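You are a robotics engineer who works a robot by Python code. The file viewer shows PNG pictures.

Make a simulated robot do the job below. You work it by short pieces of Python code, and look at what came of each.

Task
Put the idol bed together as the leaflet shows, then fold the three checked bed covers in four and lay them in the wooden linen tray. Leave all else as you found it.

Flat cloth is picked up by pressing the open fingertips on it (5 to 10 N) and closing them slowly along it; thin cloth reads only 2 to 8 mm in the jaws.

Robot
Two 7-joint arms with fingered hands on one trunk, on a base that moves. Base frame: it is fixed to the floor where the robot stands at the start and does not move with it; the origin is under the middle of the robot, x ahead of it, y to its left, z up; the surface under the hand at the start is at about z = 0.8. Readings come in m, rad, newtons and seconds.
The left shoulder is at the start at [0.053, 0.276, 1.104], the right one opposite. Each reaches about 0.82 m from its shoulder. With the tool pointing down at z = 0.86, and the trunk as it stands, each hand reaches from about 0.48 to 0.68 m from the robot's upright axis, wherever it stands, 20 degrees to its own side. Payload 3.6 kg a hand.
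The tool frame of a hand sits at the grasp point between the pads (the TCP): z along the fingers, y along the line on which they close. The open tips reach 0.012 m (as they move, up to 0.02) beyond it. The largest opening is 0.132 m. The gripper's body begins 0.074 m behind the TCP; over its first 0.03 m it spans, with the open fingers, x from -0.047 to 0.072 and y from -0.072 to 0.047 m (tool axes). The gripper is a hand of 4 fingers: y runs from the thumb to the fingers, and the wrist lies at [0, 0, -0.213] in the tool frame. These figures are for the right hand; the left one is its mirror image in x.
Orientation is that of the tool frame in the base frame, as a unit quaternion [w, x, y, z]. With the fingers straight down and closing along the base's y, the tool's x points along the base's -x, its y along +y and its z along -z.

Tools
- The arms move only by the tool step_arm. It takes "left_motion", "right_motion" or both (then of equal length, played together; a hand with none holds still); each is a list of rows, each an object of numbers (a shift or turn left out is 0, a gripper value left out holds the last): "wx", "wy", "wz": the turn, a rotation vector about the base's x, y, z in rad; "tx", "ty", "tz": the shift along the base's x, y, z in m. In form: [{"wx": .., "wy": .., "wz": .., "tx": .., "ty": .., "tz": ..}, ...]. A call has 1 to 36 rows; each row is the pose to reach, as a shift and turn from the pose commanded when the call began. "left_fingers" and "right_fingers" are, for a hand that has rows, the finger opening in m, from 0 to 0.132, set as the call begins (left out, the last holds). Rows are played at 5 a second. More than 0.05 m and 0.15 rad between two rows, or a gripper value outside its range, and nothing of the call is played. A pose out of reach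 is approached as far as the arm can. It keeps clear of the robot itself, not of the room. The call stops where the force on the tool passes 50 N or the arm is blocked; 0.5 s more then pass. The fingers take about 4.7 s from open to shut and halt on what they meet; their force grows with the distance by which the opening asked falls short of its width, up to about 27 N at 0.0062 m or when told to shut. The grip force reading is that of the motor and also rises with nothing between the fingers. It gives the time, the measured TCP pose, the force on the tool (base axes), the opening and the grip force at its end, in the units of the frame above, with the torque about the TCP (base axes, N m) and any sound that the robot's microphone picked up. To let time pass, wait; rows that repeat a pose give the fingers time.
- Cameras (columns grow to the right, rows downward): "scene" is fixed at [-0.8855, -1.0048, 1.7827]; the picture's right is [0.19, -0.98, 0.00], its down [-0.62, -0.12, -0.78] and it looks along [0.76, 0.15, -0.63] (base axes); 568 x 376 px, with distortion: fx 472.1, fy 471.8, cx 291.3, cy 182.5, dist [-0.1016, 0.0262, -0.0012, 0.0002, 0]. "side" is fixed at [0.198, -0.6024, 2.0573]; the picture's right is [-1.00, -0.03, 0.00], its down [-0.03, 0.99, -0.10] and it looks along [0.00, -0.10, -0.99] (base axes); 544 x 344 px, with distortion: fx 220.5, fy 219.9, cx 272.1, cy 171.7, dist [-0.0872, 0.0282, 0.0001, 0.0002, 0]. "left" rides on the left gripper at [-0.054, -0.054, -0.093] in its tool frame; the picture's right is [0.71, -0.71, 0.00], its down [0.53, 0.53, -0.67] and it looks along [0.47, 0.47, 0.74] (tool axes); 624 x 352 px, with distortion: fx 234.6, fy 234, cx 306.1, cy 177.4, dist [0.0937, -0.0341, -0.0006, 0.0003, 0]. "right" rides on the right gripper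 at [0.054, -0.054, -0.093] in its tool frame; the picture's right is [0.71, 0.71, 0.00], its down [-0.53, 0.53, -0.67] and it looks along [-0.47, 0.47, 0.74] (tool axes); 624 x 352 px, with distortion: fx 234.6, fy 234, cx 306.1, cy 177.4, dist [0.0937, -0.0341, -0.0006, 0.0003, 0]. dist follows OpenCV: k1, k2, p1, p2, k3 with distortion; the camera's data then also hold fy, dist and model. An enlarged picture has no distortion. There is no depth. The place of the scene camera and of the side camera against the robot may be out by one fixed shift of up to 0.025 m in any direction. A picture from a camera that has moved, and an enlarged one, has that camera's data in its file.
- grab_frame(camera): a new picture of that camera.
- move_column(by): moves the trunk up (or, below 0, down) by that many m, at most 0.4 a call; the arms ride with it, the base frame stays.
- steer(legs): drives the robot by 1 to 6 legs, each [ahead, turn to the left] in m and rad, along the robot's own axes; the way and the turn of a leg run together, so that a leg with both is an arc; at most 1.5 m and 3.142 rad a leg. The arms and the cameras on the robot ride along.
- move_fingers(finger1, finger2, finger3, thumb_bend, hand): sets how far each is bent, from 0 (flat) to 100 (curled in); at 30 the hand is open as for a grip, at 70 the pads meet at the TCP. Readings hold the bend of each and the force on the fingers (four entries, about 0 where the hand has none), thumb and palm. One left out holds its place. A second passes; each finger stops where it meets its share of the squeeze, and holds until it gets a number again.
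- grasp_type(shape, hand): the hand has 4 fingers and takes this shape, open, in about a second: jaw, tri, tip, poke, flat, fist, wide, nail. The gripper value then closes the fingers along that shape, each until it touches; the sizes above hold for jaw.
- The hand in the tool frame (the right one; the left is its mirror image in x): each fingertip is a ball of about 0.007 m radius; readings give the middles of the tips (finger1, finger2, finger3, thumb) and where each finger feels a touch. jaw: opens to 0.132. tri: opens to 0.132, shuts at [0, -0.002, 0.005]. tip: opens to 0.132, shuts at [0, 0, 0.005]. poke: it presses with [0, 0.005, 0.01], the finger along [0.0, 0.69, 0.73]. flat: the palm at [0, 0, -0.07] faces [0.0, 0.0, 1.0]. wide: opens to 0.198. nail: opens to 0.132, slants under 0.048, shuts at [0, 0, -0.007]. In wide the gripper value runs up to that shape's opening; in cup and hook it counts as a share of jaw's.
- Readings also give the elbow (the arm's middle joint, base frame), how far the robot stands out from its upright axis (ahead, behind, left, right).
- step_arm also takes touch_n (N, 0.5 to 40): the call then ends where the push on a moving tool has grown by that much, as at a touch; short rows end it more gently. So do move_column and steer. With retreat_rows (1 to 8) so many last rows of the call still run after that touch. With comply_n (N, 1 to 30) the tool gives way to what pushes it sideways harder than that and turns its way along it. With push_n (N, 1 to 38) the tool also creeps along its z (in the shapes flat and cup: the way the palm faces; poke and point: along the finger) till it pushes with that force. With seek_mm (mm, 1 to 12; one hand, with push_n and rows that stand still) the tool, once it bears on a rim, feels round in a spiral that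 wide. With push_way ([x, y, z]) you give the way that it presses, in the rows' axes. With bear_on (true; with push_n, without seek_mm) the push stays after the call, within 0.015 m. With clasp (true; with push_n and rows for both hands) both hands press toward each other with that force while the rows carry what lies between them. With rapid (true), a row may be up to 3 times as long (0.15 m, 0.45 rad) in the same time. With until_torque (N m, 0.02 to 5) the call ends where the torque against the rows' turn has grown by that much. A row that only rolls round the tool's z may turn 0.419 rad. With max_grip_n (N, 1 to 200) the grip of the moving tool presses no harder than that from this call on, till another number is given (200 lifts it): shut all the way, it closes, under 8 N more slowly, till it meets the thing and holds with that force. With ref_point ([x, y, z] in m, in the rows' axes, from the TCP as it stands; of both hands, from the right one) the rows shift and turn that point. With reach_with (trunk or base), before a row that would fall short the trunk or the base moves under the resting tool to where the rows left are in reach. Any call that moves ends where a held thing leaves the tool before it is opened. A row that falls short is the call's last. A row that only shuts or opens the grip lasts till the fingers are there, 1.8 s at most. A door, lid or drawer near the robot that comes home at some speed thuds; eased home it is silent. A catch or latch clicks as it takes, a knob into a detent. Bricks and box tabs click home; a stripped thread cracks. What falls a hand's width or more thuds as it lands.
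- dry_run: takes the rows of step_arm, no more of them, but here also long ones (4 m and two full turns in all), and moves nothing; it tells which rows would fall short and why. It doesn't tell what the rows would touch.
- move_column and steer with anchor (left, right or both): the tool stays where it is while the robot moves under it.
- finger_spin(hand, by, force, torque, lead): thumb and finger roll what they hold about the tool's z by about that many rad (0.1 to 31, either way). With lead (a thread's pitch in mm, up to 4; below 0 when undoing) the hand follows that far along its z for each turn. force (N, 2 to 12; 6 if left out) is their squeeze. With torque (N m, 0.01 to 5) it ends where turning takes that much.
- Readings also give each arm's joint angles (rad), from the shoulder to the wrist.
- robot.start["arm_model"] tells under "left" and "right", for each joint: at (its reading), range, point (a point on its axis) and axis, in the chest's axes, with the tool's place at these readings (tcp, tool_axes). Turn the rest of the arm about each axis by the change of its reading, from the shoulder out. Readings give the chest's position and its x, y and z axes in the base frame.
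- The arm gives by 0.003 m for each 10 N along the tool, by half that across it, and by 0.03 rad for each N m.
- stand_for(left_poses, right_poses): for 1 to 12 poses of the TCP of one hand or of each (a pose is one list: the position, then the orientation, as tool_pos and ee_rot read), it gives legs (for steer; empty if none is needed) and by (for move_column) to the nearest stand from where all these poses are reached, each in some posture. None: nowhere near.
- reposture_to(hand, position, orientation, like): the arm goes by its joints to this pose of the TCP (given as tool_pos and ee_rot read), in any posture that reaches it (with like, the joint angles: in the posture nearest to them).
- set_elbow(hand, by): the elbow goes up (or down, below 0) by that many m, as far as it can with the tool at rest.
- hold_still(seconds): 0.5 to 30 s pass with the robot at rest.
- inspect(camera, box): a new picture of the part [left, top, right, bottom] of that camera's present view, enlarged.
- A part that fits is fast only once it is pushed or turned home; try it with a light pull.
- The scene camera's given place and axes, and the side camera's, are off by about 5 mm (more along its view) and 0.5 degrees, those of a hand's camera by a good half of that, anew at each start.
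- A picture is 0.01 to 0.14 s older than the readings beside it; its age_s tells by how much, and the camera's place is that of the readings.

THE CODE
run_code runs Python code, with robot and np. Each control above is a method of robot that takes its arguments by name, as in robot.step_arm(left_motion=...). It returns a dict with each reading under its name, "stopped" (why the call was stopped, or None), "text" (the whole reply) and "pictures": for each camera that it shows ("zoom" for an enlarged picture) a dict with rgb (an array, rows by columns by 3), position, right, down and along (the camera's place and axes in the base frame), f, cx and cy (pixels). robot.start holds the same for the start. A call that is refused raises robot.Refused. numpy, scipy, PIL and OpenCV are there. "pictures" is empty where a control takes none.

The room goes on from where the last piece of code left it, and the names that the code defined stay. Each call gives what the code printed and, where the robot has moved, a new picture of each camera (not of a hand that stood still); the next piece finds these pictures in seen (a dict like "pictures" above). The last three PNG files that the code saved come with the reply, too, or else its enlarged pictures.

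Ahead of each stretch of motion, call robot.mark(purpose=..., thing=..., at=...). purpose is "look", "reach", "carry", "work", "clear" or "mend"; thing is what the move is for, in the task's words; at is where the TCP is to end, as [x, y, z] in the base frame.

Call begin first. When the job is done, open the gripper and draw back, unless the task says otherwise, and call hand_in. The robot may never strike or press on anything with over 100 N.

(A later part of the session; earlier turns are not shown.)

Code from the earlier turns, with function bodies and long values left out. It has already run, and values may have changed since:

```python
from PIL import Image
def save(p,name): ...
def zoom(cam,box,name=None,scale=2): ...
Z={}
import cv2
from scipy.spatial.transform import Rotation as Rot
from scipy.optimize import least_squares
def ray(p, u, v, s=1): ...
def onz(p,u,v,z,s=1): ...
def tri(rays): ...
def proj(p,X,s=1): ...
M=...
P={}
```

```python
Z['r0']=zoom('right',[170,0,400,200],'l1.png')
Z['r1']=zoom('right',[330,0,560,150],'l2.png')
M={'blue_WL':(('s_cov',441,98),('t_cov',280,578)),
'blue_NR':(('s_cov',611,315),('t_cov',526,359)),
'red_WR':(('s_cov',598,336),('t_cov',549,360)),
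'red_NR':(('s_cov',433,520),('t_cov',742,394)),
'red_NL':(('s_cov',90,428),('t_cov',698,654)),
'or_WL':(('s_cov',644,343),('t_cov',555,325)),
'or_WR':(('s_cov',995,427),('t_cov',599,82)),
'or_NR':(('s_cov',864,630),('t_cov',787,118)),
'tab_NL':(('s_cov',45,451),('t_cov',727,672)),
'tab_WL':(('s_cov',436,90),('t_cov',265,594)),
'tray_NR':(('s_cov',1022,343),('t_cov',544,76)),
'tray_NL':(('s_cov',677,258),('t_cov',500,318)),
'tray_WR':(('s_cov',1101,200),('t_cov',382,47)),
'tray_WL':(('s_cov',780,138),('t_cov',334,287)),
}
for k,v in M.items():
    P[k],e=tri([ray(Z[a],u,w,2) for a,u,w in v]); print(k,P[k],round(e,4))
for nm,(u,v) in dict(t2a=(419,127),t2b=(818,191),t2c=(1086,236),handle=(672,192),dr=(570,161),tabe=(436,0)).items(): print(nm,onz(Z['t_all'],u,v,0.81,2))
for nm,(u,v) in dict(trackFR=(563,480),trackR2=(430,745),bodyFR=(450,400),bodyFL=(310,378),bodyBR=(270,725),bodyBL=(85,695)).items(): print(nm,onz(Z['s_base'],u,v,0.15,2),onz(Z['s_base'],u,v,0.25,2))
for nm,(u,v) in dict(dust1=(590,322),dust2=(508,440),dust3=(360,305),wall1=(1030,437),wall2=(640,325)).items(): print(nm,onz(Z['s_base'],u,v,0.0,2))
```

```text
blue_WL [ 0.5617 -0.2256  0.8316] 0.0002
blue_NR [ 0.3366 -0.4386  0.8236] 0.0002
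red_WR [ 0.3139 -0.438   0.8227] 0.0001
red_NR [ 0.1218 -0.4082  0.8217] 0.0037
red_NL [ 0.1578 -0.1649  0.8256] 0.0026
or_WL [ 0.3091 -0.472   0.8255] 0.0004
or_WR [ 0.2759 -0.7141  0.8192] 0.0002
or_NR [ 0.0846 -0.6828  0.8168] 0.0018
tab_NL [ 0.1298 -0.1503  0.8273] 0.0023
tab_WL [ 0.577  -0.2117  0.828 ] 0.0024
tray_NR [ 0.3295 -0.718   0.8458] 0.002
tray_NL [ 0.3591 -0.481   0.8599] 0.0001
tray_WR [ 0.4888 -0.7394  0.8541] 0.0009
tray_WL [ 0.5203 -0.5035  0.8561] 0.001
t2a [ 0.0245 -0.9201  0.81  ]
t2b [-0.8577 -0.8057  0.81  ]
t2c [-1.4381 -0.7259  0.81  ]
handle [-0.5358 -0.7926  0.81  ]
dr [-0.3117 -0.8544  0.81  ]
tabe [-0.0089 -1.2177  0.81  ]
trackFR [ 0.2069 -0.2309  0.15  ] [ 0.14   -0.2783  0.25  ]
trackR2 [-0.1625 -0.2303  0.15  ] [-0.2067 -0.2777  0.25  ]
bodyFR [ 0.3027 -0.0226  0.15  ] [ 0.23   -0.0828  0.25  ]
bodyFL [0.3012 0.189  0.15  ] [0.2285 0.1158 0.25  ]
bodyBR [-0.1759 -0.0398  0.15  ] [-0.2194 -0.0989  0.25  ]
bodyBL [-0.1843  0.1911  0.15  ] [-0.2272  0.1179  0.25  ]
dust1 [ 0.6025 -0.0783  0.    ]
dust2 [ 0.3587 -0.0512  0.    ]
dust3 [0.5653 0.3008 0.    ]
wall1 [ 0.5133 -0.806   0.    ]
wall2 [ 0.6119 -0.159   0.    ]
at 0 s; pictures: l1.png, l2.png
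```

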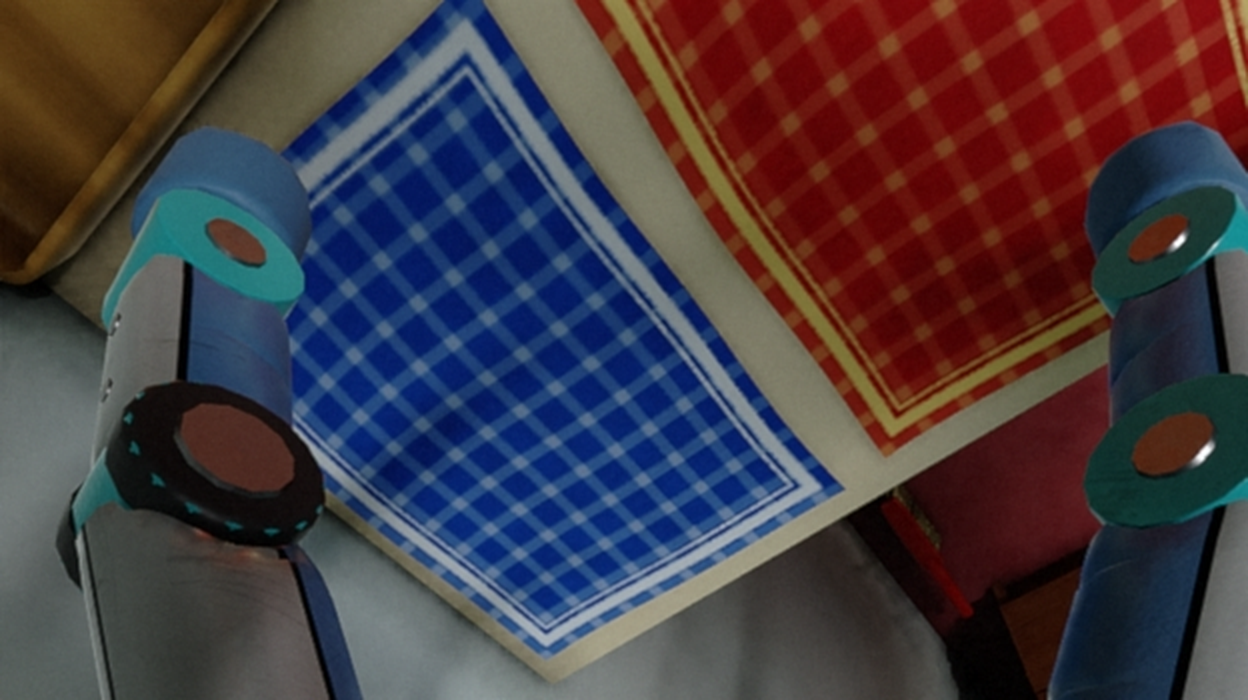

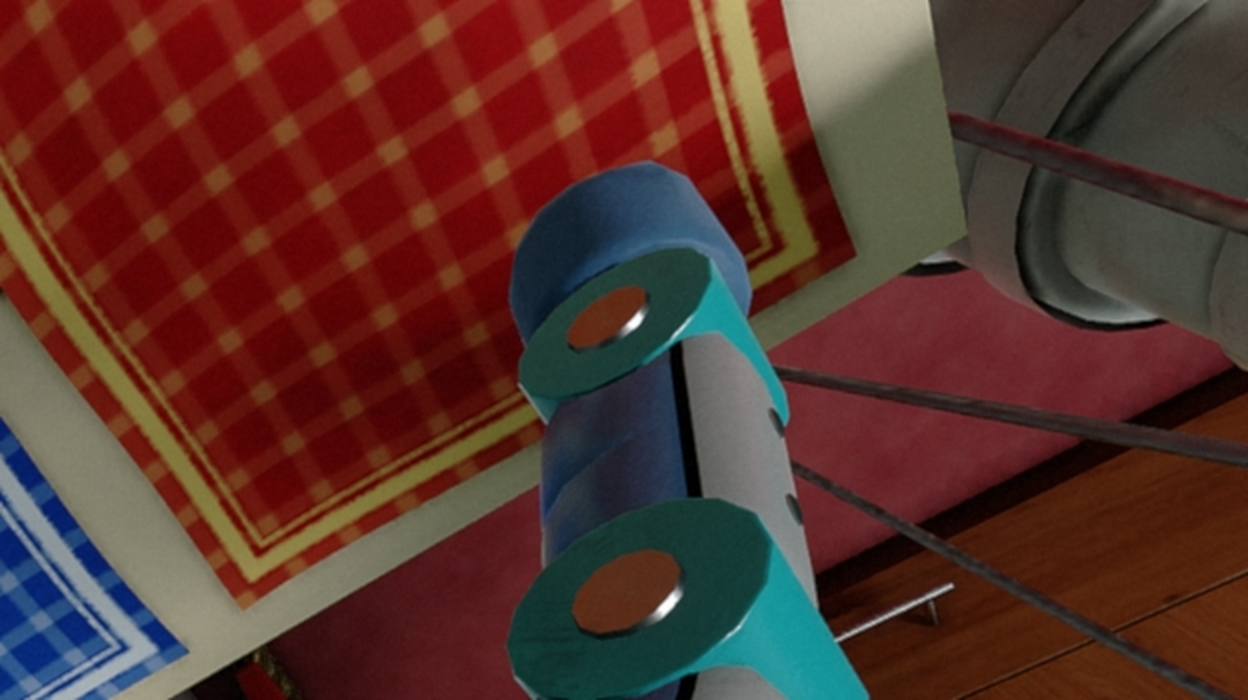

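```python
Z['t_hb']=zoom('side',[205,95,275,150],'l1.png')
Z['t_hand']=zoom('side',[200,270,290,344],'l2.png')
Z['s_hand']=zoom('scene',[40,10,200,120],'l3.png')
```

```text
at 0 s; pictures: l1.png, l2.png, l3.png
```

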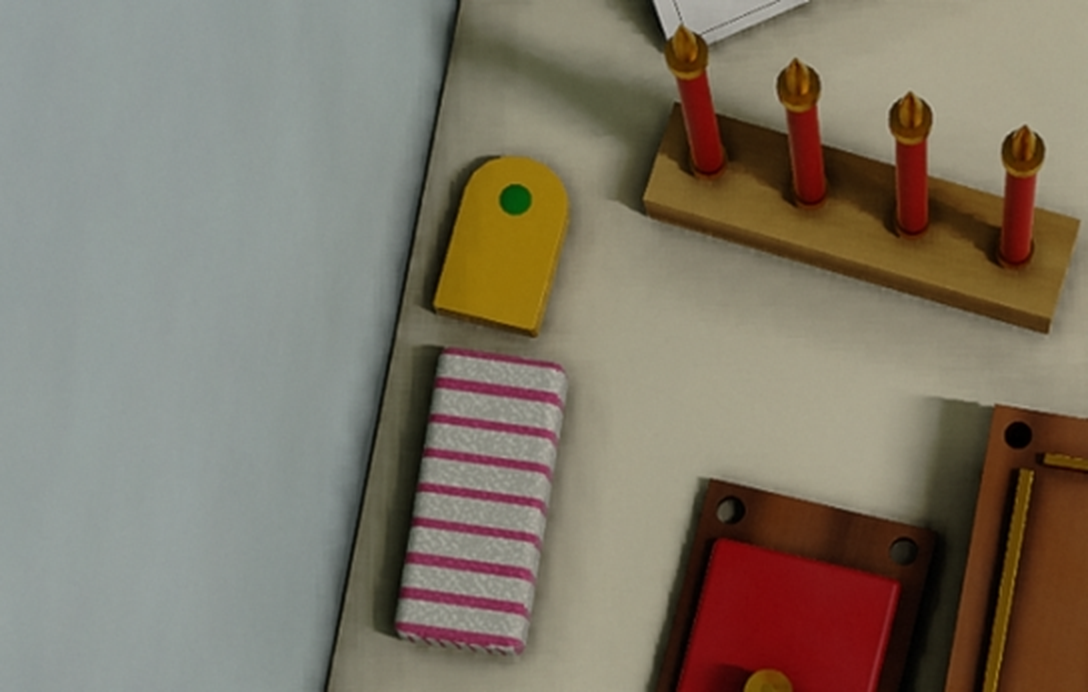

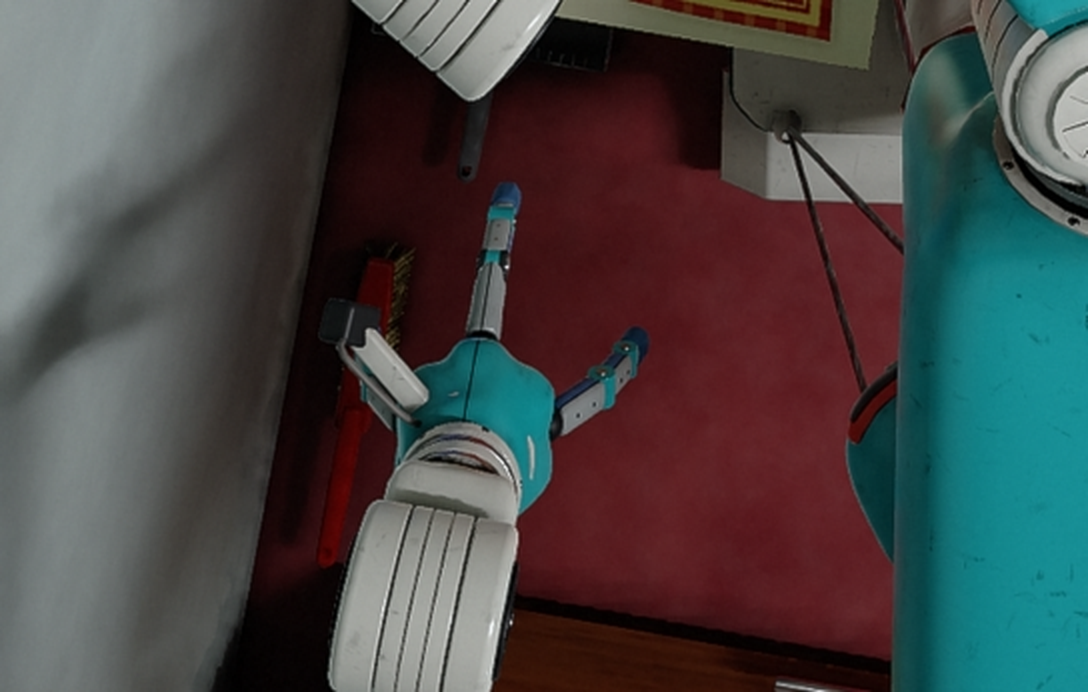

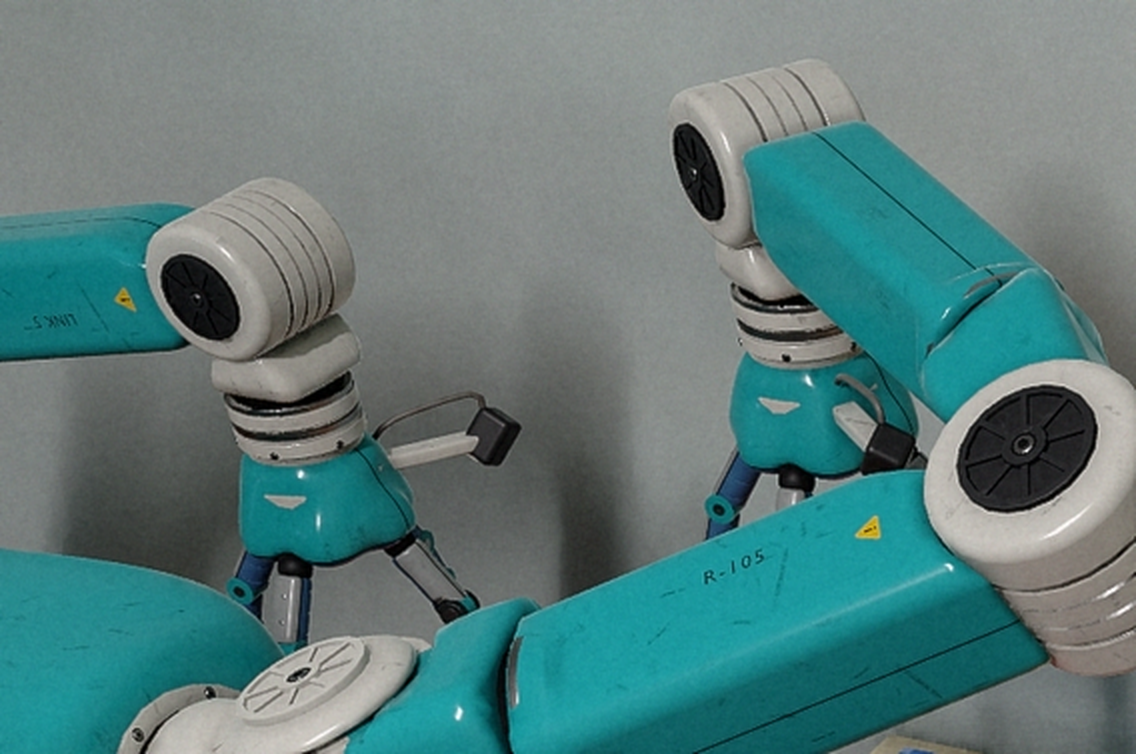

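```python
def Rq(q): return Rot.from_quat([q[1],q[2],q[3],q[0]])
def qR(R): q=R.as_quat(); return [float(q[3]),float(q[0]),float(q[1]),float(q[2])]
S0=robot.start
Rl=Rq(S0['left_ee_rot']); 
known={'lth':np.array(S0['left_tool_pos'])+Rl.apply(S0['left_fingertips'][3]),'lf3':np.array(S0['left_tool_pos'])+Rl.apply(S0['left_fingertips'][2])}
OBS={ 'hole_HW':(('s_bed',326,267),('t_bed',645,493)),
'hole_HN':(('s_bed',227,446),('t_bed',831,525)),
'hole_FW':(('s_bed',899,401),('t_bed',709,118)),
'hole_FN':(('s_bed',823,593),('t_bed',893,149)),
'can_HW':(('s_bed',330,52),('t_bed',324,556)),
'can_HN':(('s_bed',224,203),('t_bed',504,599)),
'can_FW':(('s_bed',842,190),('t_bed',416,194)),
'p1':(('s_post',621,285),('t_post',794,178)),
'p2':(('s_post',669,202),('t_post',686,146)),
'p3':(('s_post',713,123),('t_post',577,114)),
'p4':(('s_post',755,48),('t_post',469,82)),
'rack2':(('s_post',469,686),('t_post',815,375)),
'blue_WL':(('s_cov',441,98),('t_cov',280,578),('r0',546,660)),
'blue_NL':(('s_cov',292,238),('r0',843,490)),
'red_WL':(('s_cov',276,258),('r0',886,457)),
'blue_NR':(('s_cov',611,315),('t_cov',526,359)),
'red_WR':(('s_cov',598,336),('t_cov',549,360)),
'red_NL':(('s_cov',90,428),('t_cov',698,654),('r1',857,256)),
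'or_WL':(('s_cov',644,343),('t_cov',555,325)),
'or_WR':(('s_cov',995,427),('t_cov',599,82)),
'or_NR':(('s_cov',864,630),('t_cov',787,118)),
'tab_NL':(('s_cov',45,451),('t_cov',727,672),('r1',968,236),('t_hand',869,68)),
'tab_WL':(('s_cov',436,90),('t_cov',265,594),('r0',553,683)),
}
grp={'hole':'bed','can_':'can','p':'post','rack':'tab','blue':'cl','red':'cl','or_':'cl','tab':'tab'}
def gof(k):
    for a,b in grp.items():
        if k.startswith(a): return b
def corr(p,c):
    q=dict(p);R=Rot.from_rotvec(c[3:6]);q['position']=np.array(p['position'])+c[:3]
    for a in('right','down','along'): q[a]=R.apply(p[a])
    return q
keys=list(OBS)
def unpack(x):
    sh=x[0:3];C={'s':x[3:9].copy(),'t':x[9:15].copy(),'r':x[15:21].copy()};C['s'][:3]+=sh;C['t'][:3]+=sh
    H=dict(bed=x[21],can=x[22],post=x[23],tab=x[24],cl=x[24]+0.001)
    return C,H,x[25:].reshape(-1,2)
def res(x):
    C,H,XY=unpack(x);r=list(x[0:3]/0.015)+list(x[3:6]/0.006)+list(x[6:9]/0.007)+list(x[9:12]/0.006)+list(x[12:15]/0.007)+list(x[15:18]/0.003)+list(x[18:21]/0.006)
    for k,xy in zip(keys,XY):
        X=np.r_[xy,H[gof(k)]]
        for a,u,v in OBS[k]:
            o,d=ray(corr(Z[a],C[a[0]]),u,v,2); r+=list(np.cross(X-o,d)/0.0008)
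    for k,(u,v) in dict(lth=(506,194),lf3=(637,338)).items():
        o,d=ray(corr(Z['t_hand'],C['t']),u,v,2); r+=list(np.cross(known[k]-o,d)/0.003)
    return np.array(r)
x0=np.r_[np.zeros(21),0.85,0.82,0.98,0.81,np.array([tri([ray(Z[a],u,v,2) for a,u,v in OBS[k]])[0][:2] for k in keys]).ravel()]
sol=least_squares(res,x0);C,H,XY=unpack(sol.x);print(sol.cost,C,H)
for k,xy in zip(keys,XY): P[k]=np.r_[xy,H[gof(k)]];print(k,P[k])
print(np.sqrt(np.diag(np.linalg.inv(sol.jac.T@sol.jac)))[21:29])
```

```text
20.744638638594445 {'s': array([ 0.0136, -0.0025, -0.0173, -0.0052,  0.0041,  0.0046]), 't': array([ 0.0103, -0.0004, -0.0117, -0.0001,  0.0022, -0.0087]), 'r': array([-0.0024, -0.002 , -0.0006, -0.003 ,  0.0074,  0.0022])} {'bed': np.float64(0.8374838159841331), 'can': np.float64(0.8032499194636981), 'post': np.float64(0.9652336187438045), 'tab': np.float64(0.7947144552583416), 'cl': np.float64(0.7957144552583416)}
hole_HW [ 0.2055 -0.8004  0.8375]
hole_HN [ 0.1224 -0.7882  0.8375]
hole_FW [ 0.1807 -0.9729  0.8375]
hole_FN [ 0.0973 -0.9607  0.8375]
can_HW [ 0.3514 -0.7731  0.8032]
can_HN [ 0.2687 -0.7555  0.8032]
can_FW [ 0.315  -0.9437  0.8032]
p1 [ 0.1836 -1.0655  0.9652]
p2 [ 0.2316 -1.079   0.9652]
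p3 [ 0.2801 -1.0923  0.9652]
p4 [ 0.3282 -1.1056  0.9652]
rack2 [ 0.1672 -1.0358  0.7947]
blue_WL [ 0.5798 -0.2214  0.7957]
blue_NL [ 0.387  -0.1919  0.7957]
red_WL [ 0.3615 -0.1921  0.7957]
blue_NR [ 0.3472 -0.4385  0.7957]
red_WR [ 0.324  -0.4381  0.7957]
red_NL [ 0.1683 -0.1612  0.7957]
or_WL [ 0.3202 -0.4717  0.7957]
or_WR [ 0.2834 -0.7164  0.7957]
or_NR [ 0.0908 -0.6847  0.7957]
tab_NL [ 0.1418 -0.1446  0.7947]
tab_WL [ 0.5934 -0.2076  0.7947]
[0.0042 0.0044 0.0037 0.0044 0.0032 0.0042 0.0033 0.0041]
at 0 s; pictures: none, as the robot has not moved
```

```python
def Zc(k): return corr(Z[k],C[k[0]])
def oz(k,u,v,z): return onz(Zc(k),u,v,z,2)
zt=H['tab']
e1=oz('t_hb',460,0,zt);e2=oz('t_hb',327,692,zt);print(e1,e2,np.degrees(np.arctan2(*(P['tab_WL']-e1)[[1,0]])))
TH=np.arctan2(*(P['tab_WL']-e1)[[1,0]])-np.pi/2
TA=np.array([np.cos(TH),np.sin(TH),0]);TB=np.array([-np.sin(TH),np.cos(TH),0]);TO=P['tab_NL']*[1,1,0]
def T(X): X=np.array(X)-TO; return np.array([X@TA,X@TB,X[2]])
def Ti(a,b,z): return TO+a*TA+b*TB+np.array([0,0,z])
print('TH',np.degrees(TH))
for k in keys: print(k,T(P[k]))
print('edge',T(e1),T(e2))
for nm,(u,v) in dict(bl=(435,303),br=(537,329),tl=(463,192),tr=(569,210),top=(525,157),dot=(515,199)).items(): print('hb',nm,T(oz('t_hb',u,v,zt+0.014)))
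for nm,(u,v) in dict(a=(440,347),b=(567,366),c=(396,628),d=(523,647)).items(): print('mat',nm,T(oz('t_hb',u,v,zt+0.022)))
for nm,(u,v) in dict(a=(131,475),b=(238,500),c=(221,567),d=(116,540)).items(): print('pil',nm,T(oz('t_bed',u,v,zt+0.01)))
for nm,(u,v) in dict(a=(684,481),b=(797,500),c=(794,529),d=(680,510)).items(): print('slot',nm,T(oz('t_bed',u,v,H['bed'])))
for nm,(u,v) in dict(t2a=(419,127),t2b=(818,191),t2c=(1086,236),handle=(672,192),dr=(570,161),tabe=(436,0)).items(): print(nm,T(oz('t_all',u,v,zt)))
for nm,(u,v) in dict(dust1=(590,322),dust2=(508,440),dust3=(360,305),wall1=(1030,437),wall2=(640,325)).items(): print(nm,T(oz('s_base',u,v,0.0)))
for nm,(u,v) in dict(w1=(345,50),w2=(245,600),cab=(520,596),cab2=(890,660),tr=(722,180),tr2=(768,200)).items(): print(nm,T(oz('t_hand',u,v,0.0)),oz('t_hand',u,v,0.15))
print('robot',T([0,0,0]))
for k in ['tray_NR','tray_NL','tray_WR','tray_WL']:
    print(k,T(tri([ray(Zc(a),u,v,2) for a,u,v in M[k]])[0]))
print('hb thick',T(tri([ray(Zc('s_mat'),840,458,2),ray(Zc('t_hb'),537,329,2)])[0]),T(oz('s_mat',839,489,zt)))
```

```text
[ 0.455  -1.1949  0.7947] [ 0.5027 -0.8528  0.7947] 82.01618744102107
TH -7.9838125589789195
hole_HW [ 0.1541 -0.6406  0.8375]
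hole_HN [ 0.0702 -0.64    0.8375]
hole_FW [ 0.1535 -0.8148  0.8375]
hole_FN [ 0.0693 -0.8144  0.8375]
can_HW [ 0.2949 -0.5933  0.8032]
can_HN [ 0.2106 -0.5874  0.8032]
can_FW [ 0.2825 -0.7673  0.8032]
p1 [ 0.1693 -0.9062  0.9652]
p2 [ 0.2187 -0.9129  0.9652]
p3 [ 0.2685 -0.9193  0.9652]
p4 [ 0.3181 -0.9258  0.9652]
rack2 [ 0.1489 -0.879   0.7947]
blue_WL [ 0.4444 -0.0152  0.7957]
blue_NL [ 0.2494 -0.0127  0.7957]
red_WL [ 0.2242 -0.0165  0.7957]
blue_NR [ 0.2442 -0.2625  0.7957]
red_WR [ 0.2212 -0.2653  0.7957]
red_NL [ 0.0286 -0.0128  0.7957]
or_WL [ 0.2221 -0.2992  0.7957]
or_WR [ 0.2197 -0.5466  0.7957]
or_NR [ 0.0245 -0.5419  0.7957]
tab_NL [0.     0.     0.7947]
tab_WL [0.456  0.0004 0.7947]
edge [ 0.456  -0.9966  0.7947] [ 0.4558 -0.6512  0.7947]
hb bl [ 0.4367 -0.8411  0.8087]
hb br [ 0.3868 -0.8366  0.8087]
hb tl [ 0.4336 -0.8969  0.8087]
hb tr [ 0.3823 -0.8964  0.8087]
hb top [ 0.4076 -0.9187  0.8087]
hb dot [ 0.4086 -0.8976  0.8087]
mat a [ 0.4285 -0.818   0.8167]
mat b [ 0.3681 -0.8187  0.8167]
mat c [ 0.4241 -0.6825  0.8167]
mat d [ 0.3643 -0.6833  0.8167]
pil a [ 0.3886 -0.6156  0.8047]
pil b [ 0.3381 -0.6123  0.8047]
pil c [ 0.3403 -0.5805  0.8047]
pil d [ 0.3898 -0.5849  0.8047]
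slot a [ 0.1379 -0.6489  0.8375]
slot b [ 0.0868 -0.6487  0.8375]
slot c [ 0.0861 -0.6356  0.8375]
slot d [ 0.1376 -0.6357  0.8375]
t2a [-0.0043 -0.7837  0.7947]
t2b [-0.8983 -0.7857  0.7947]
t2c [-1.4886 -0.7826  0.7947]
handle [-0.5789 -0.7304  0.7947]
dr [-0.3475 -0.7625  0.7947]
tabe [ 0.0014 -1.0841  0.7947]
dust1 [0.4286 0.1075 0.    ]
dust2 [0.1878 0.1    0.    ]
dust3 [0.3375 0.4701 0.    ]
wall1 [ 0.4475 -0.613  -0.    ]
wall2 [ 0.4494  0.0305 -0.    ]
w1 [0.4627 0.3535 0.    ] [0.6167 0.0867 0.15  ]
w2 [0.4623 0.8978 0.    ] [0.6865 0.5862 0.15  ]
cab [0.1862 0.8486 0.    ] [0.4268 0.5765 0.15  ]
cab2 [-0.1961  0.8471  0.    ] [0.0757 0.6244 0.15  ]
tr [0.0502 0.4171 0.    ] [0.2464 0.1981 0.15  ]
tr2 [-0.0004  0.4288  0.    ] [0.2015 0.2153 0.15  ]
robot [-0.1605  0.1235  0.    ]
tray_NR [ 0.2734 -0.5429  0.8227]
tray_NL [ 0.2726 -0.3016  0.8322]
tray_WR [ 0.4351 -0.5423  0.8303]
tray_WL [ 0.4369 -0.3018  0.8276]
hb thick [ 0.3867 -0.8364  0.8091] [ 0.3891 -0.837   0.7947]
at 0 s; pictures: none, as the robot has not moved
```

```python
def onplane(p,u,v,p0,n,s=1):
    o,d=ray(p,u,v,s); return o+d*((p0-o)@n)/(d@n)
pl=np.array(S0['left_tool_pos'])
for nm,(u,v) in dict(j1=(553,424),j2=(601,375),j3=(625,347),tip=(637,338)).items():
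    X=onplane(Zc('t_hand'),u,v,pl+Rl.apply([0,0.008 if nm in('j2','j3') else 0,0]),Rl.apply([0,1,0]),2); print(nm,Rl.inv().apply(X-pl))
pr=np.array(S0['right_tool_pos']);Rr=Rq(S0['right_ee_rot'])
pc=S0['pictures']['right']
for nm,(u,v) in dict(j1=(425,300),j2=(442,129),j3=(437,69),tip=(445,50)).items():
    X=onplane(pc,u,v,pr+Rr.apply([0,-0.008 if nm in('j2','j3') else 0,0]),Rr.apply([0,1,0])); print(nm,Rr.inv().apply(X-pr))
for nm,(u,v) in dict(j1=(195,295),j2=(173,129),j3=(174,69),tip=(170,50)).items():
    X=onplane(pc,u,v,pr+Rr.apply([0.008 if nm in('j2','j3') else 0,0,0]),Rr.apply([1,0,0])); print(nm,Rr.inv().apply(X-pr))
AM=S0['arm_model']
def fk(hand,q):
    m=AM[hand];R=np.eye(3);t=np.zeros(3);pts=[];axs=[]
    for i in range(7):
        p=np.array(m['point'][i]);a=np.array(m['axis'][i]);a=a/np.linalg.norm(a)
        pts.append(R@p+t);axs.append(R@a)
        Ri=Rot.from_rotvec(a*(q[i]-m['at'][i])).as_matrix()
        t=t+R@(p-Ri@p);R=R@Ri
    return R@np.array(m['tcp'])+t,R@np.array(m['tool_axes']).T,np.array(pts),np.array(axs)
p,R,pts,axs=fk('right',AM['right']['at']);CP=np.array(S0['chest position']);CA=np.array(S0['chest axes']).T
print(CP+CA@p,CA@R,CP+CA@pts[3],np.linalg.norm(pts[3]-pts[1]),np.linalg.norm(pts[5]-pts[3]))
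for nm,(u,v) in dict(rimBR=(178,218),rimFR=(335,85),rodtopF=(308,130),rodtopB=(183,232),rodbotF=(456,468),rodbotB=(277,688)).items():
    print(nm,[onplane(Zc('s_base'),u,v,np.array([0,y,0]),np.array([0,1,0]),2) for y in(-0.13,-0.17,-0.21)])
```

```text
j1 [ 0.0365  0.     -0.0807]
j2 [ 0.0552  0.008  -0.0202]
j3 [0.0656 0.008  0.0081]
tip [0.0724 0.     0.0019]
j1 [ 0.0339 -0.     -0.0727]
j2 [ 0.0555 -0.008  -0.0399]
j3 [ 0.0643 -0.008  -0.015 ]
tip [0.0721 0.     0.0058]
j1 [ 0.     -0.0337 -0.0717]
j2 [ 0.008  -0.0557 -0.0401]
j3 [ 0.008  -0.0649 -0.0166]
tip [-0.     -0.0718  0.006 ]
[ 0.3321 -0.3484  1.0543] [[-1.      0.0026  0.004 ]
 [ 0.0026  1.      0.0053]
 [-0.004   0.0052 -1.    ]] [ 0.1381 -0.5578  1.2113] 0.3133123361758997 0.28943222004469366
rimBR [array([-0.0728, -0.13  ,  0.8455]), array([-0.1093, -0.17  ,  0.8874]), array([-0.1457, -0.21  ,  0.9293])]
rimFR [array([ 0.1703, -0.13  ,  0.8049]), array([ 0.1227, -0.17  ,  0.8487]), array([ 0.0752, -0.21  ,  0.8925])]
rodtopF [array([ 0.1126, -0.13  ,  0.7926]), array([ 0.0678, -0.17  ,  0.8369]), array([ 0.0229, -0.21  ,  0.8813])]
rodtopB [array([-0.0742, -0.13  ,  0.8296]), array([-0.1106, -0.17  ,  0.8723]), array([-0.147, -0.21 ,  0.915])]
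rodbotF [array([ 0.1529, -0.13  ,  0.1957]), array([ 0.1062, -0.17  ,  0.2673]), array([ 0.0594, -0.21  ,  0.3389])]
rodbotB [array([-0.2066, -0.13  ,  0.2921]), array([-0.2369, -0.17  ,  0.3593]), array([-0.2673, -0.21  ,  0.4265])]
at 0 s; pictures: none, as the robot has not moved
```

```python
RT=Rot.from_euler('z',TH)   # table axes -> base axes
def toolR(z,y):
    z=np.array(z,float);z/=np.linalg.norm(z);y=np.array(y,float);y=y-z*(y@z);y/=np.linalg.norm(y)
    return Rot.from_matrix(np.c_[np.cross(y,z),y,z])
def ik(hand,p,R,cp,cA,q0=None,elbow_up=0.02):
    m=AM[hand];rg=np.array(m['range']);q0=np.array(m['at'] if q0 is None else q0)
    pc=cA.T@(p-cp);Rc=cA.T@R.as_matrix()
    def f(q):
        a,b,pts,_=fk(hand,q)
        return np.r_[(a-pc)*10,Rot.from_matrix(b@Rc.T).as_rotvec()*2,0.01*(q-q0)]
    s=least_squares(f,np.clip(q0,rg[:,0]+.06,rg[:,1]-.06),bounds=(rg[:,0]+0.05,rg[:,1]-0.05),max_nfev=60)
    return s.x,np.linalg.norm(s.fun[:3])/10,np.linalg.norm(s.fun[3:6])/2,cp+cA@fk(hand,s.x)[2][3]
def chestT(a,b,hd,up):
    Rz=Rot.from_euler('z',hd).as_matrix()
    return np.array([a,b,0])+Rz@(CP+[0,0,up]),Rz@CA
dn=[0,0,-1]
KP={'hb':('right',[0.395,-0.864,0.807],toolR(dn,[1,0,0])),
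'hb_up':('right',[0.385,-0.85,0.95],toolR(dn,[1,0,0])),
'mat':('right',[0.396,-0.75,0.812],toolR(dn,[1,0,0])),
'matP':('right',[0.112,-0.73,0.855],toolR(dn,[1,0,0])),
'pil':('right',[0.364,-0.598,0.807],toolR(dn,[1,0,0])),
'pilP':('right',[0.112,-0.68,0.872],toolR(dn,[1,0,0])),
'p4':('right',[0.318,-0.926,0.92],toolR(dn,[1,1,0])),
'FN':('right',[0.07,-0.815,0.94],toolR(dn,[1,1,0])),
'FNu':('right',[0.07,-0.815,1.02],toolR(dn,[1,1,0])),
'HNu':('right',[0.07,-0.64,1.02],toolR(dn,[1,1,0])),
'can':('right',[0.112,-0.727,1.05],toolR(dn,[1,1,0])),
'slotL':('left',[0.112,-0.642,0.875],toolR([0,-.5,-.866],[-1,0,0])),
'slotL2':('left',[0.112,-0.642,0.875],toolR([0,-.5,-.866],[1,0,0])),
}
for st in [(-0.18,-0.49,0,0.10),(-0.2,-0.5,0.1,0.1)]:
    cp,cA=chestT(*st);print(st)
    for k,(h,p,R) in KP.items():
        q,e,er,el=ik(h,np.array(p),R,cp,cA);print(' ',k,np.round(q,2),round(e,3),round(er,2),np.round(el,2))
ps=S0['pictures']
for nm,(a,b) in dict(TL=((473,111),(233,50)),TR=((567,204),(310,21)),BR=((485,286),(312,74)),BL=((413,187),(249,97))).items():
    print(nm,T(tri([ray(corr(ps['scene'],C['s']),*a),ray(corr(ps['side'],C['t']),*b)])[0]))
print('black',T(oz('t_all',652,668,0.0)),T(oz('t_all',652,668,0.5)))
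zoom('left',[280,200,400,300],'l1.png');zoom('side',[280,290,380,344],'l2.png');
```

```text
(-0.18, -0.49, 0, 0.1)
  hb [ 1.24  0.84 -1.51  0.95  1.68 -1.15  0.34] 0.0 0.0 [ 0.14 -0.92  1.13]
  hb_up [ 1.45  1.05 -1.48  1.25  1.72 -1.37  0.49] 0.0 0.0 [ 0.12 -0.96  1.22]
  mat [ 1.31  0.68 -1.52  1.02  1.61 -1.18  0.6 ] 0.0 0.0 [ 0.16 -0.88  1.13]
  matP [ 0.93  1.12 -1.26  2.39  1.12 -1.45  1.46] 0.0 0.0 [ 0.06 -1.01  1.12]
  pil [ 1.37  0.41 -1.53  1.04  1.53 -1.21  0.91] 0.0 0.0 [ 0.18 -0.79  1.12]
  pilP [ 1.02  0.95 -1.26  2.37  1.17 -1.54  1.6 ] 0.0 0.0 [ 0.09 -0.97  1.1 ]
  p4 [ 1.3   1.31 -1.45  1.51  1.68 -1.27 -0.33] 0.0 0.0 [ 0.06 -1.02  1.22]
  FN [ 0.29  1.11 -0.2   2.46  1.41 -1.96  0.28] 0.017 0.09 [-0.06 -1.04  1.05]
  FNu [ 0.52  1.29 -0.13  2.46  1.78 -1.96  0.4 ] 0.019 0.1 [-0.03 -1.06  1.12]
  HNu [ 1.2   0.7  -0.82  2.46  1.68 -1.96  1.16] 0.008 0.04 [ 0.15 -0.89  1.12]
  can [ 1.08  1.09 -0.59  2.46  1.78 -1.91  0.79] 0.0 0.0 [ 0.08 -1.    1.16]
  slotL [ 0.86  0.02 -1.07  1.76 -2.36  1.42  1.56] 0.0 0.0 [ 0.09 -0.26  0.97]
  slotL2 [ 1.44  0.19 -1.54  1.77 -2.04  0.88 -1.16] 0.0 0.0 [ 0.17 -0.26  1.13]
(-0.2, -0.5, 0.1, 0.1)
  hb [ 1.2   0.95 -1.51  1.01  1.69 -1.13  0.38] 0.0 0.0 [ 0.14 -0.93  1.14]
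  hb_up [ 1.42  1.16 -1.48  1.3   1.73 -1.35  0.52] 0.0 0.0 [ 0.13 -0.96  1.22]
  mat [ 1.27  0.79 -1.51  1.08  1.61 -1.16  0.64] 0.0 0.0 [ 0.17 -0.88  1.14]
  matP [ 0.9   1.2  -1.25  2.41  1.12 -1.41  1.52] 0.0 0.0 [ 0.07 -1.01  1.13]
  pil [ 1.34  0.51 -1.52  1.08  1.53 -1.2   0.94] 0.0 0.0 [ 0.18 -0.8   1.13]
  pilP [ 0.99  1.03 -1.25  2.39  1.17 -1.52  1.65] 0.0 0.0 [ 0.11 -0.97  1.11]
  p4 [ 1.27  1.42 -1.46  1.55  1.71 -1.23 -0.31] 0.0 0.0 [ 0.06 -1.02  1.22]
  FN [ 0.18  1.13 -0.08  2.46  1.43 -1.96  0.3 ] 0.02 0.11 [-0.05 -1.05  1.05]
  FNu [ 0.37  1.38 -0.    2.46  1.81 -1.9   0.41] 0.022 0.11 [-0.02 -1.07  1.14]
  HNu [ 1.17  0.76 -0.79  2.46  1.69 -1.96  1.2 ] 0.009 0.05 [ 0.16 -0.89  1.13]
  can [ 0.99  1.12 -0.49  2.46  1.8  -1.96  0.82] 0.003 0.01 [ 0.1  -0.99  1.15]
  slotL [ 0.95 -0.   -1.09  1.64 -2.25  1.35  1.46] 0.0 0.0 [ 0.06 -0.26  0.99]
  slotL2 [ 1.41  0.13 -1.49  1.65 -1.94  0.89 -1.39] 0.0 0.0 [ 0.12 -0.25  1.11]
TL [ 0.4317 -1.1082  1.0609]
TR [ 0.0808 -1.3419  1.0542]
BR [ 0.0072 -1.2185  0.7886]
BL [ 0.355  -0.9885  0.7963]
black [-1.1277  0.6908  0.    ] [-0.8204  0.4133  0.5   ]
at 0 s; pictures: l1.png, l2.png
```

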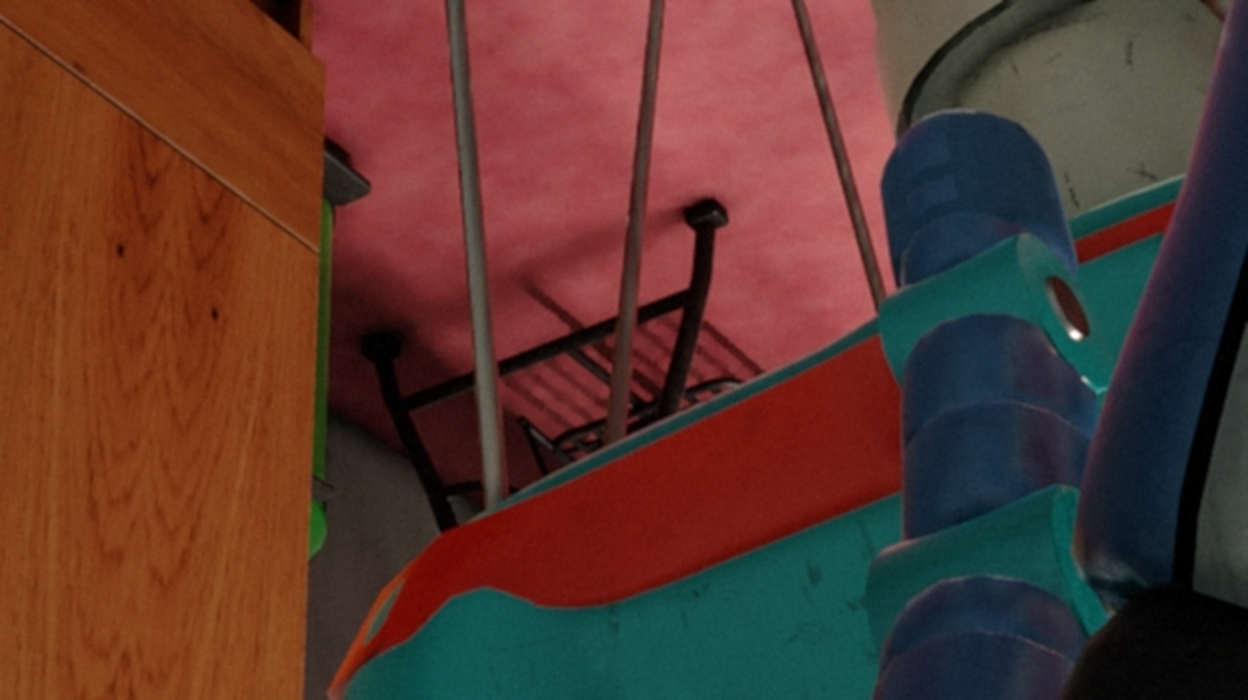

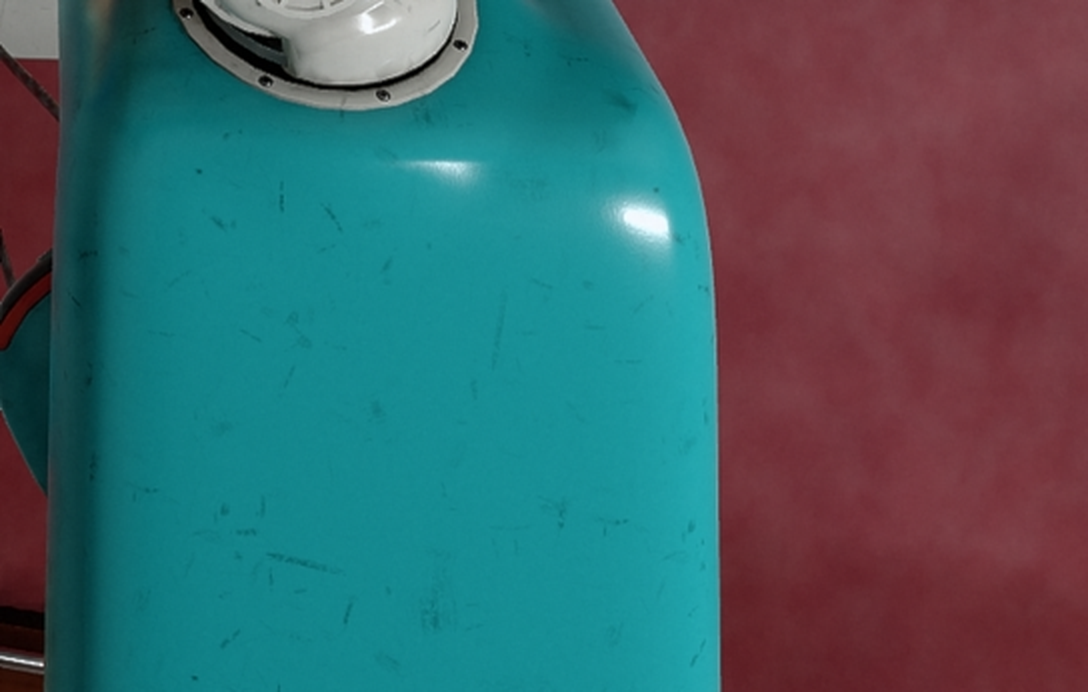

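```python
def sim(legs,s):
    a,b,h=s;out=[]
    for d,t in legs:
        for i in range(50):
            a+=d/50*np.cos(h+t/100);b+=d/50*np.sin(h+t/100);h+=t/50;out.append((a,b,h))
    return np.array(out)
s0=(-0.1605,0.1235,-TH)
def mk(x): return [[x[0],-0.75],[0.22,-0.80],[x[1],0],[0.20,1.55+TH]]
s=least_squares(lambda x:sim(mk(x),s0)[-1,:2]-[-0.2,-0.485],[-0.25,0.3]);legs=[[float(a),float(b)] for a,b in mk(s.x)];print(legs);pp=sim(legs,s0);print(pp[24::25])
robot.mark(purpose='reach',thing='headboard of the idol bed',at=[float(v) for v in Ti(0.133,-0.834,1.05)])
r=robot.steer(legs=legs);print(r['text']);LAST=r
```

```text
[[-0.3757166444162977, -0.75], [0.22, -0.8], [0.3986570996873127, 0.0], [0.2, 1.410656183983744]]
[[-0.347   0.1325 -0.2357]
 [-0.5173  0.2092 -0.6107]
 [-0.442   0.13   -1.0107]
 [-0.4035  0.0277 -1.4107]
 [-0.3718 -0.169  -1.4107]
 [-0.34   -0.3658 -1.4107]
 [-0.2919 -0.4512 -0.7053]
 [-0.2    -0.485   0.    ]]
t: 10.8
left_tool_pos: [0.2064, -0.746, 0.9688]
left_ee_rot: [0.0, 0.07, 0.998, -0.003]
left_force: [-0.3, -0.1, 0.2]
left_torque: [0.02, -0.06, 0.02]
left_opening: 0.1319
left_grip_force: 0.1
left_shape: jaw
left_bend: [30.0, 30.0, 30.0, 30.0]
left_finger forces: [0.0, 0.0, 0.1, 0.1, 0.1, 0.1]
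left_fingertips: [[-0.0736, 0.0001, 0.0044], [0.0001, 0.0736, 0.0051], [0.0729, 0.0007, 0.0049], [-0.0013, -0.073, 0.0055]]
left_joint angles: [1.684, 0.246, -1.054, 1.634, -1.522, 1.777, 0.152]
left_elbow: [0.2579, -0.467, 1.122]
right_tool_pos: [0.1545, -1.0263, 1.0526]
right_ee_rot: [0.001, 0.069, 0.998, 0.003]
right_force: [0.1, 0.0, -0.3]
right_torque: [-0.01, 0.01, 0.0]
right_opening: 0.1319
right_grip_force: 0.0
right_shape: jaw
right_bend: [30.0, 30.0, 30.0, 30.0]
right_finger forces: [0.0, 0.0, 0.0, 0.0, 0.0, 0.1]
right_fingertips: [[0.0727, -0.0003, 0.0047], [-0.0008, 0.0719, 0.005], [-0.072, 0.0, 0.0041], [0.0, -0.0733, 0.0049]]
right_joint angles: [1.712, 1.689, -1.173, 2.178, 2.07, -1.712, -0.649]
right_elbow: [-0.0659, -1.209, 1.211]
trunk travel left (down, up): [-0.361, 0.315]
robot x, y, heading: [-0.1303, -0.6369, -0.133]
stands out: [0.43, 0.26, 0.35, 0.63]
chest position: [-0.1162, -0.6389, 1.0839]
chest axes: [[0.9893, -0.1341, -0.0576], [0.1343, 0.9909, 0.0], [0.057, -0.0077, 0.9983]]
at 11 s; pictures: scene, right, left, side
```

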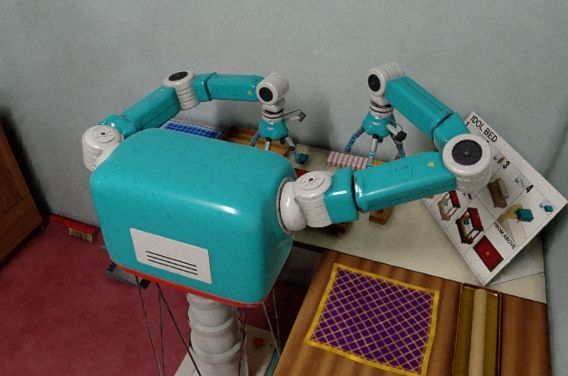

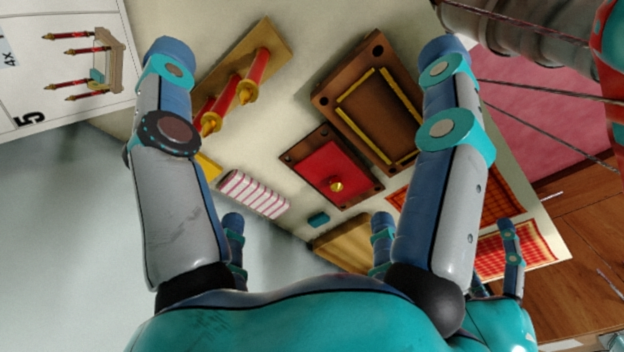

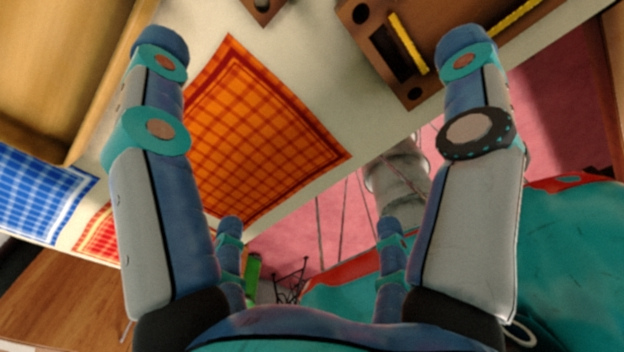

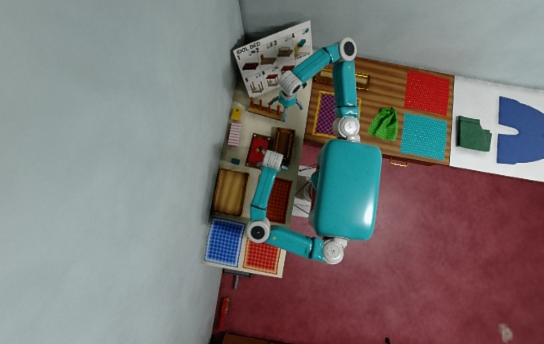

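```python
from PIL import ImageDraw
print(T([*LAST['robot x, y, heading'][:2],0]),np.degrees(LAST['robot x, y, heading'][2]-TH))
def show(p,name,pts=None,s=2,lines=None):
    im=Image.fromarray(p['rgb']);im=im.resize((im.width*s,im.height*s),Image.LANCZOS);d=ImageDraw.Draw(im)
    if pts is not None:
        for u,v in proj(p,np.array(pts),s): d.line([u-4,v,u+4,v],fill=(0,255,0));d.line([u,v-4,u,v+4],fill=(0,255,0))
    if lines is not None:
        for L in lines: d.line([tuple(x) for x in proj(p,np.array(L),s)],fill=(0,255,255))
    im.save(name)
pts=[P[k] for k in keys]
Z['r2']=zoom('right',[260,15,440,215]);show(Z['r2'],'l1.png',pts)
Z['r3']=zoom('right',[170,10,340,235]);show(Z['r3'],'l2.png',pts)
Z['l2']=zoom('left',[215,0,455,170]);show(Z['l2'],'l3.png',pts)
```

```text
[-0.2011 -0.5253  0.    ] 0.3634738837389703
at 11 s; pictures: l1.png, l2.png, l3.png
```

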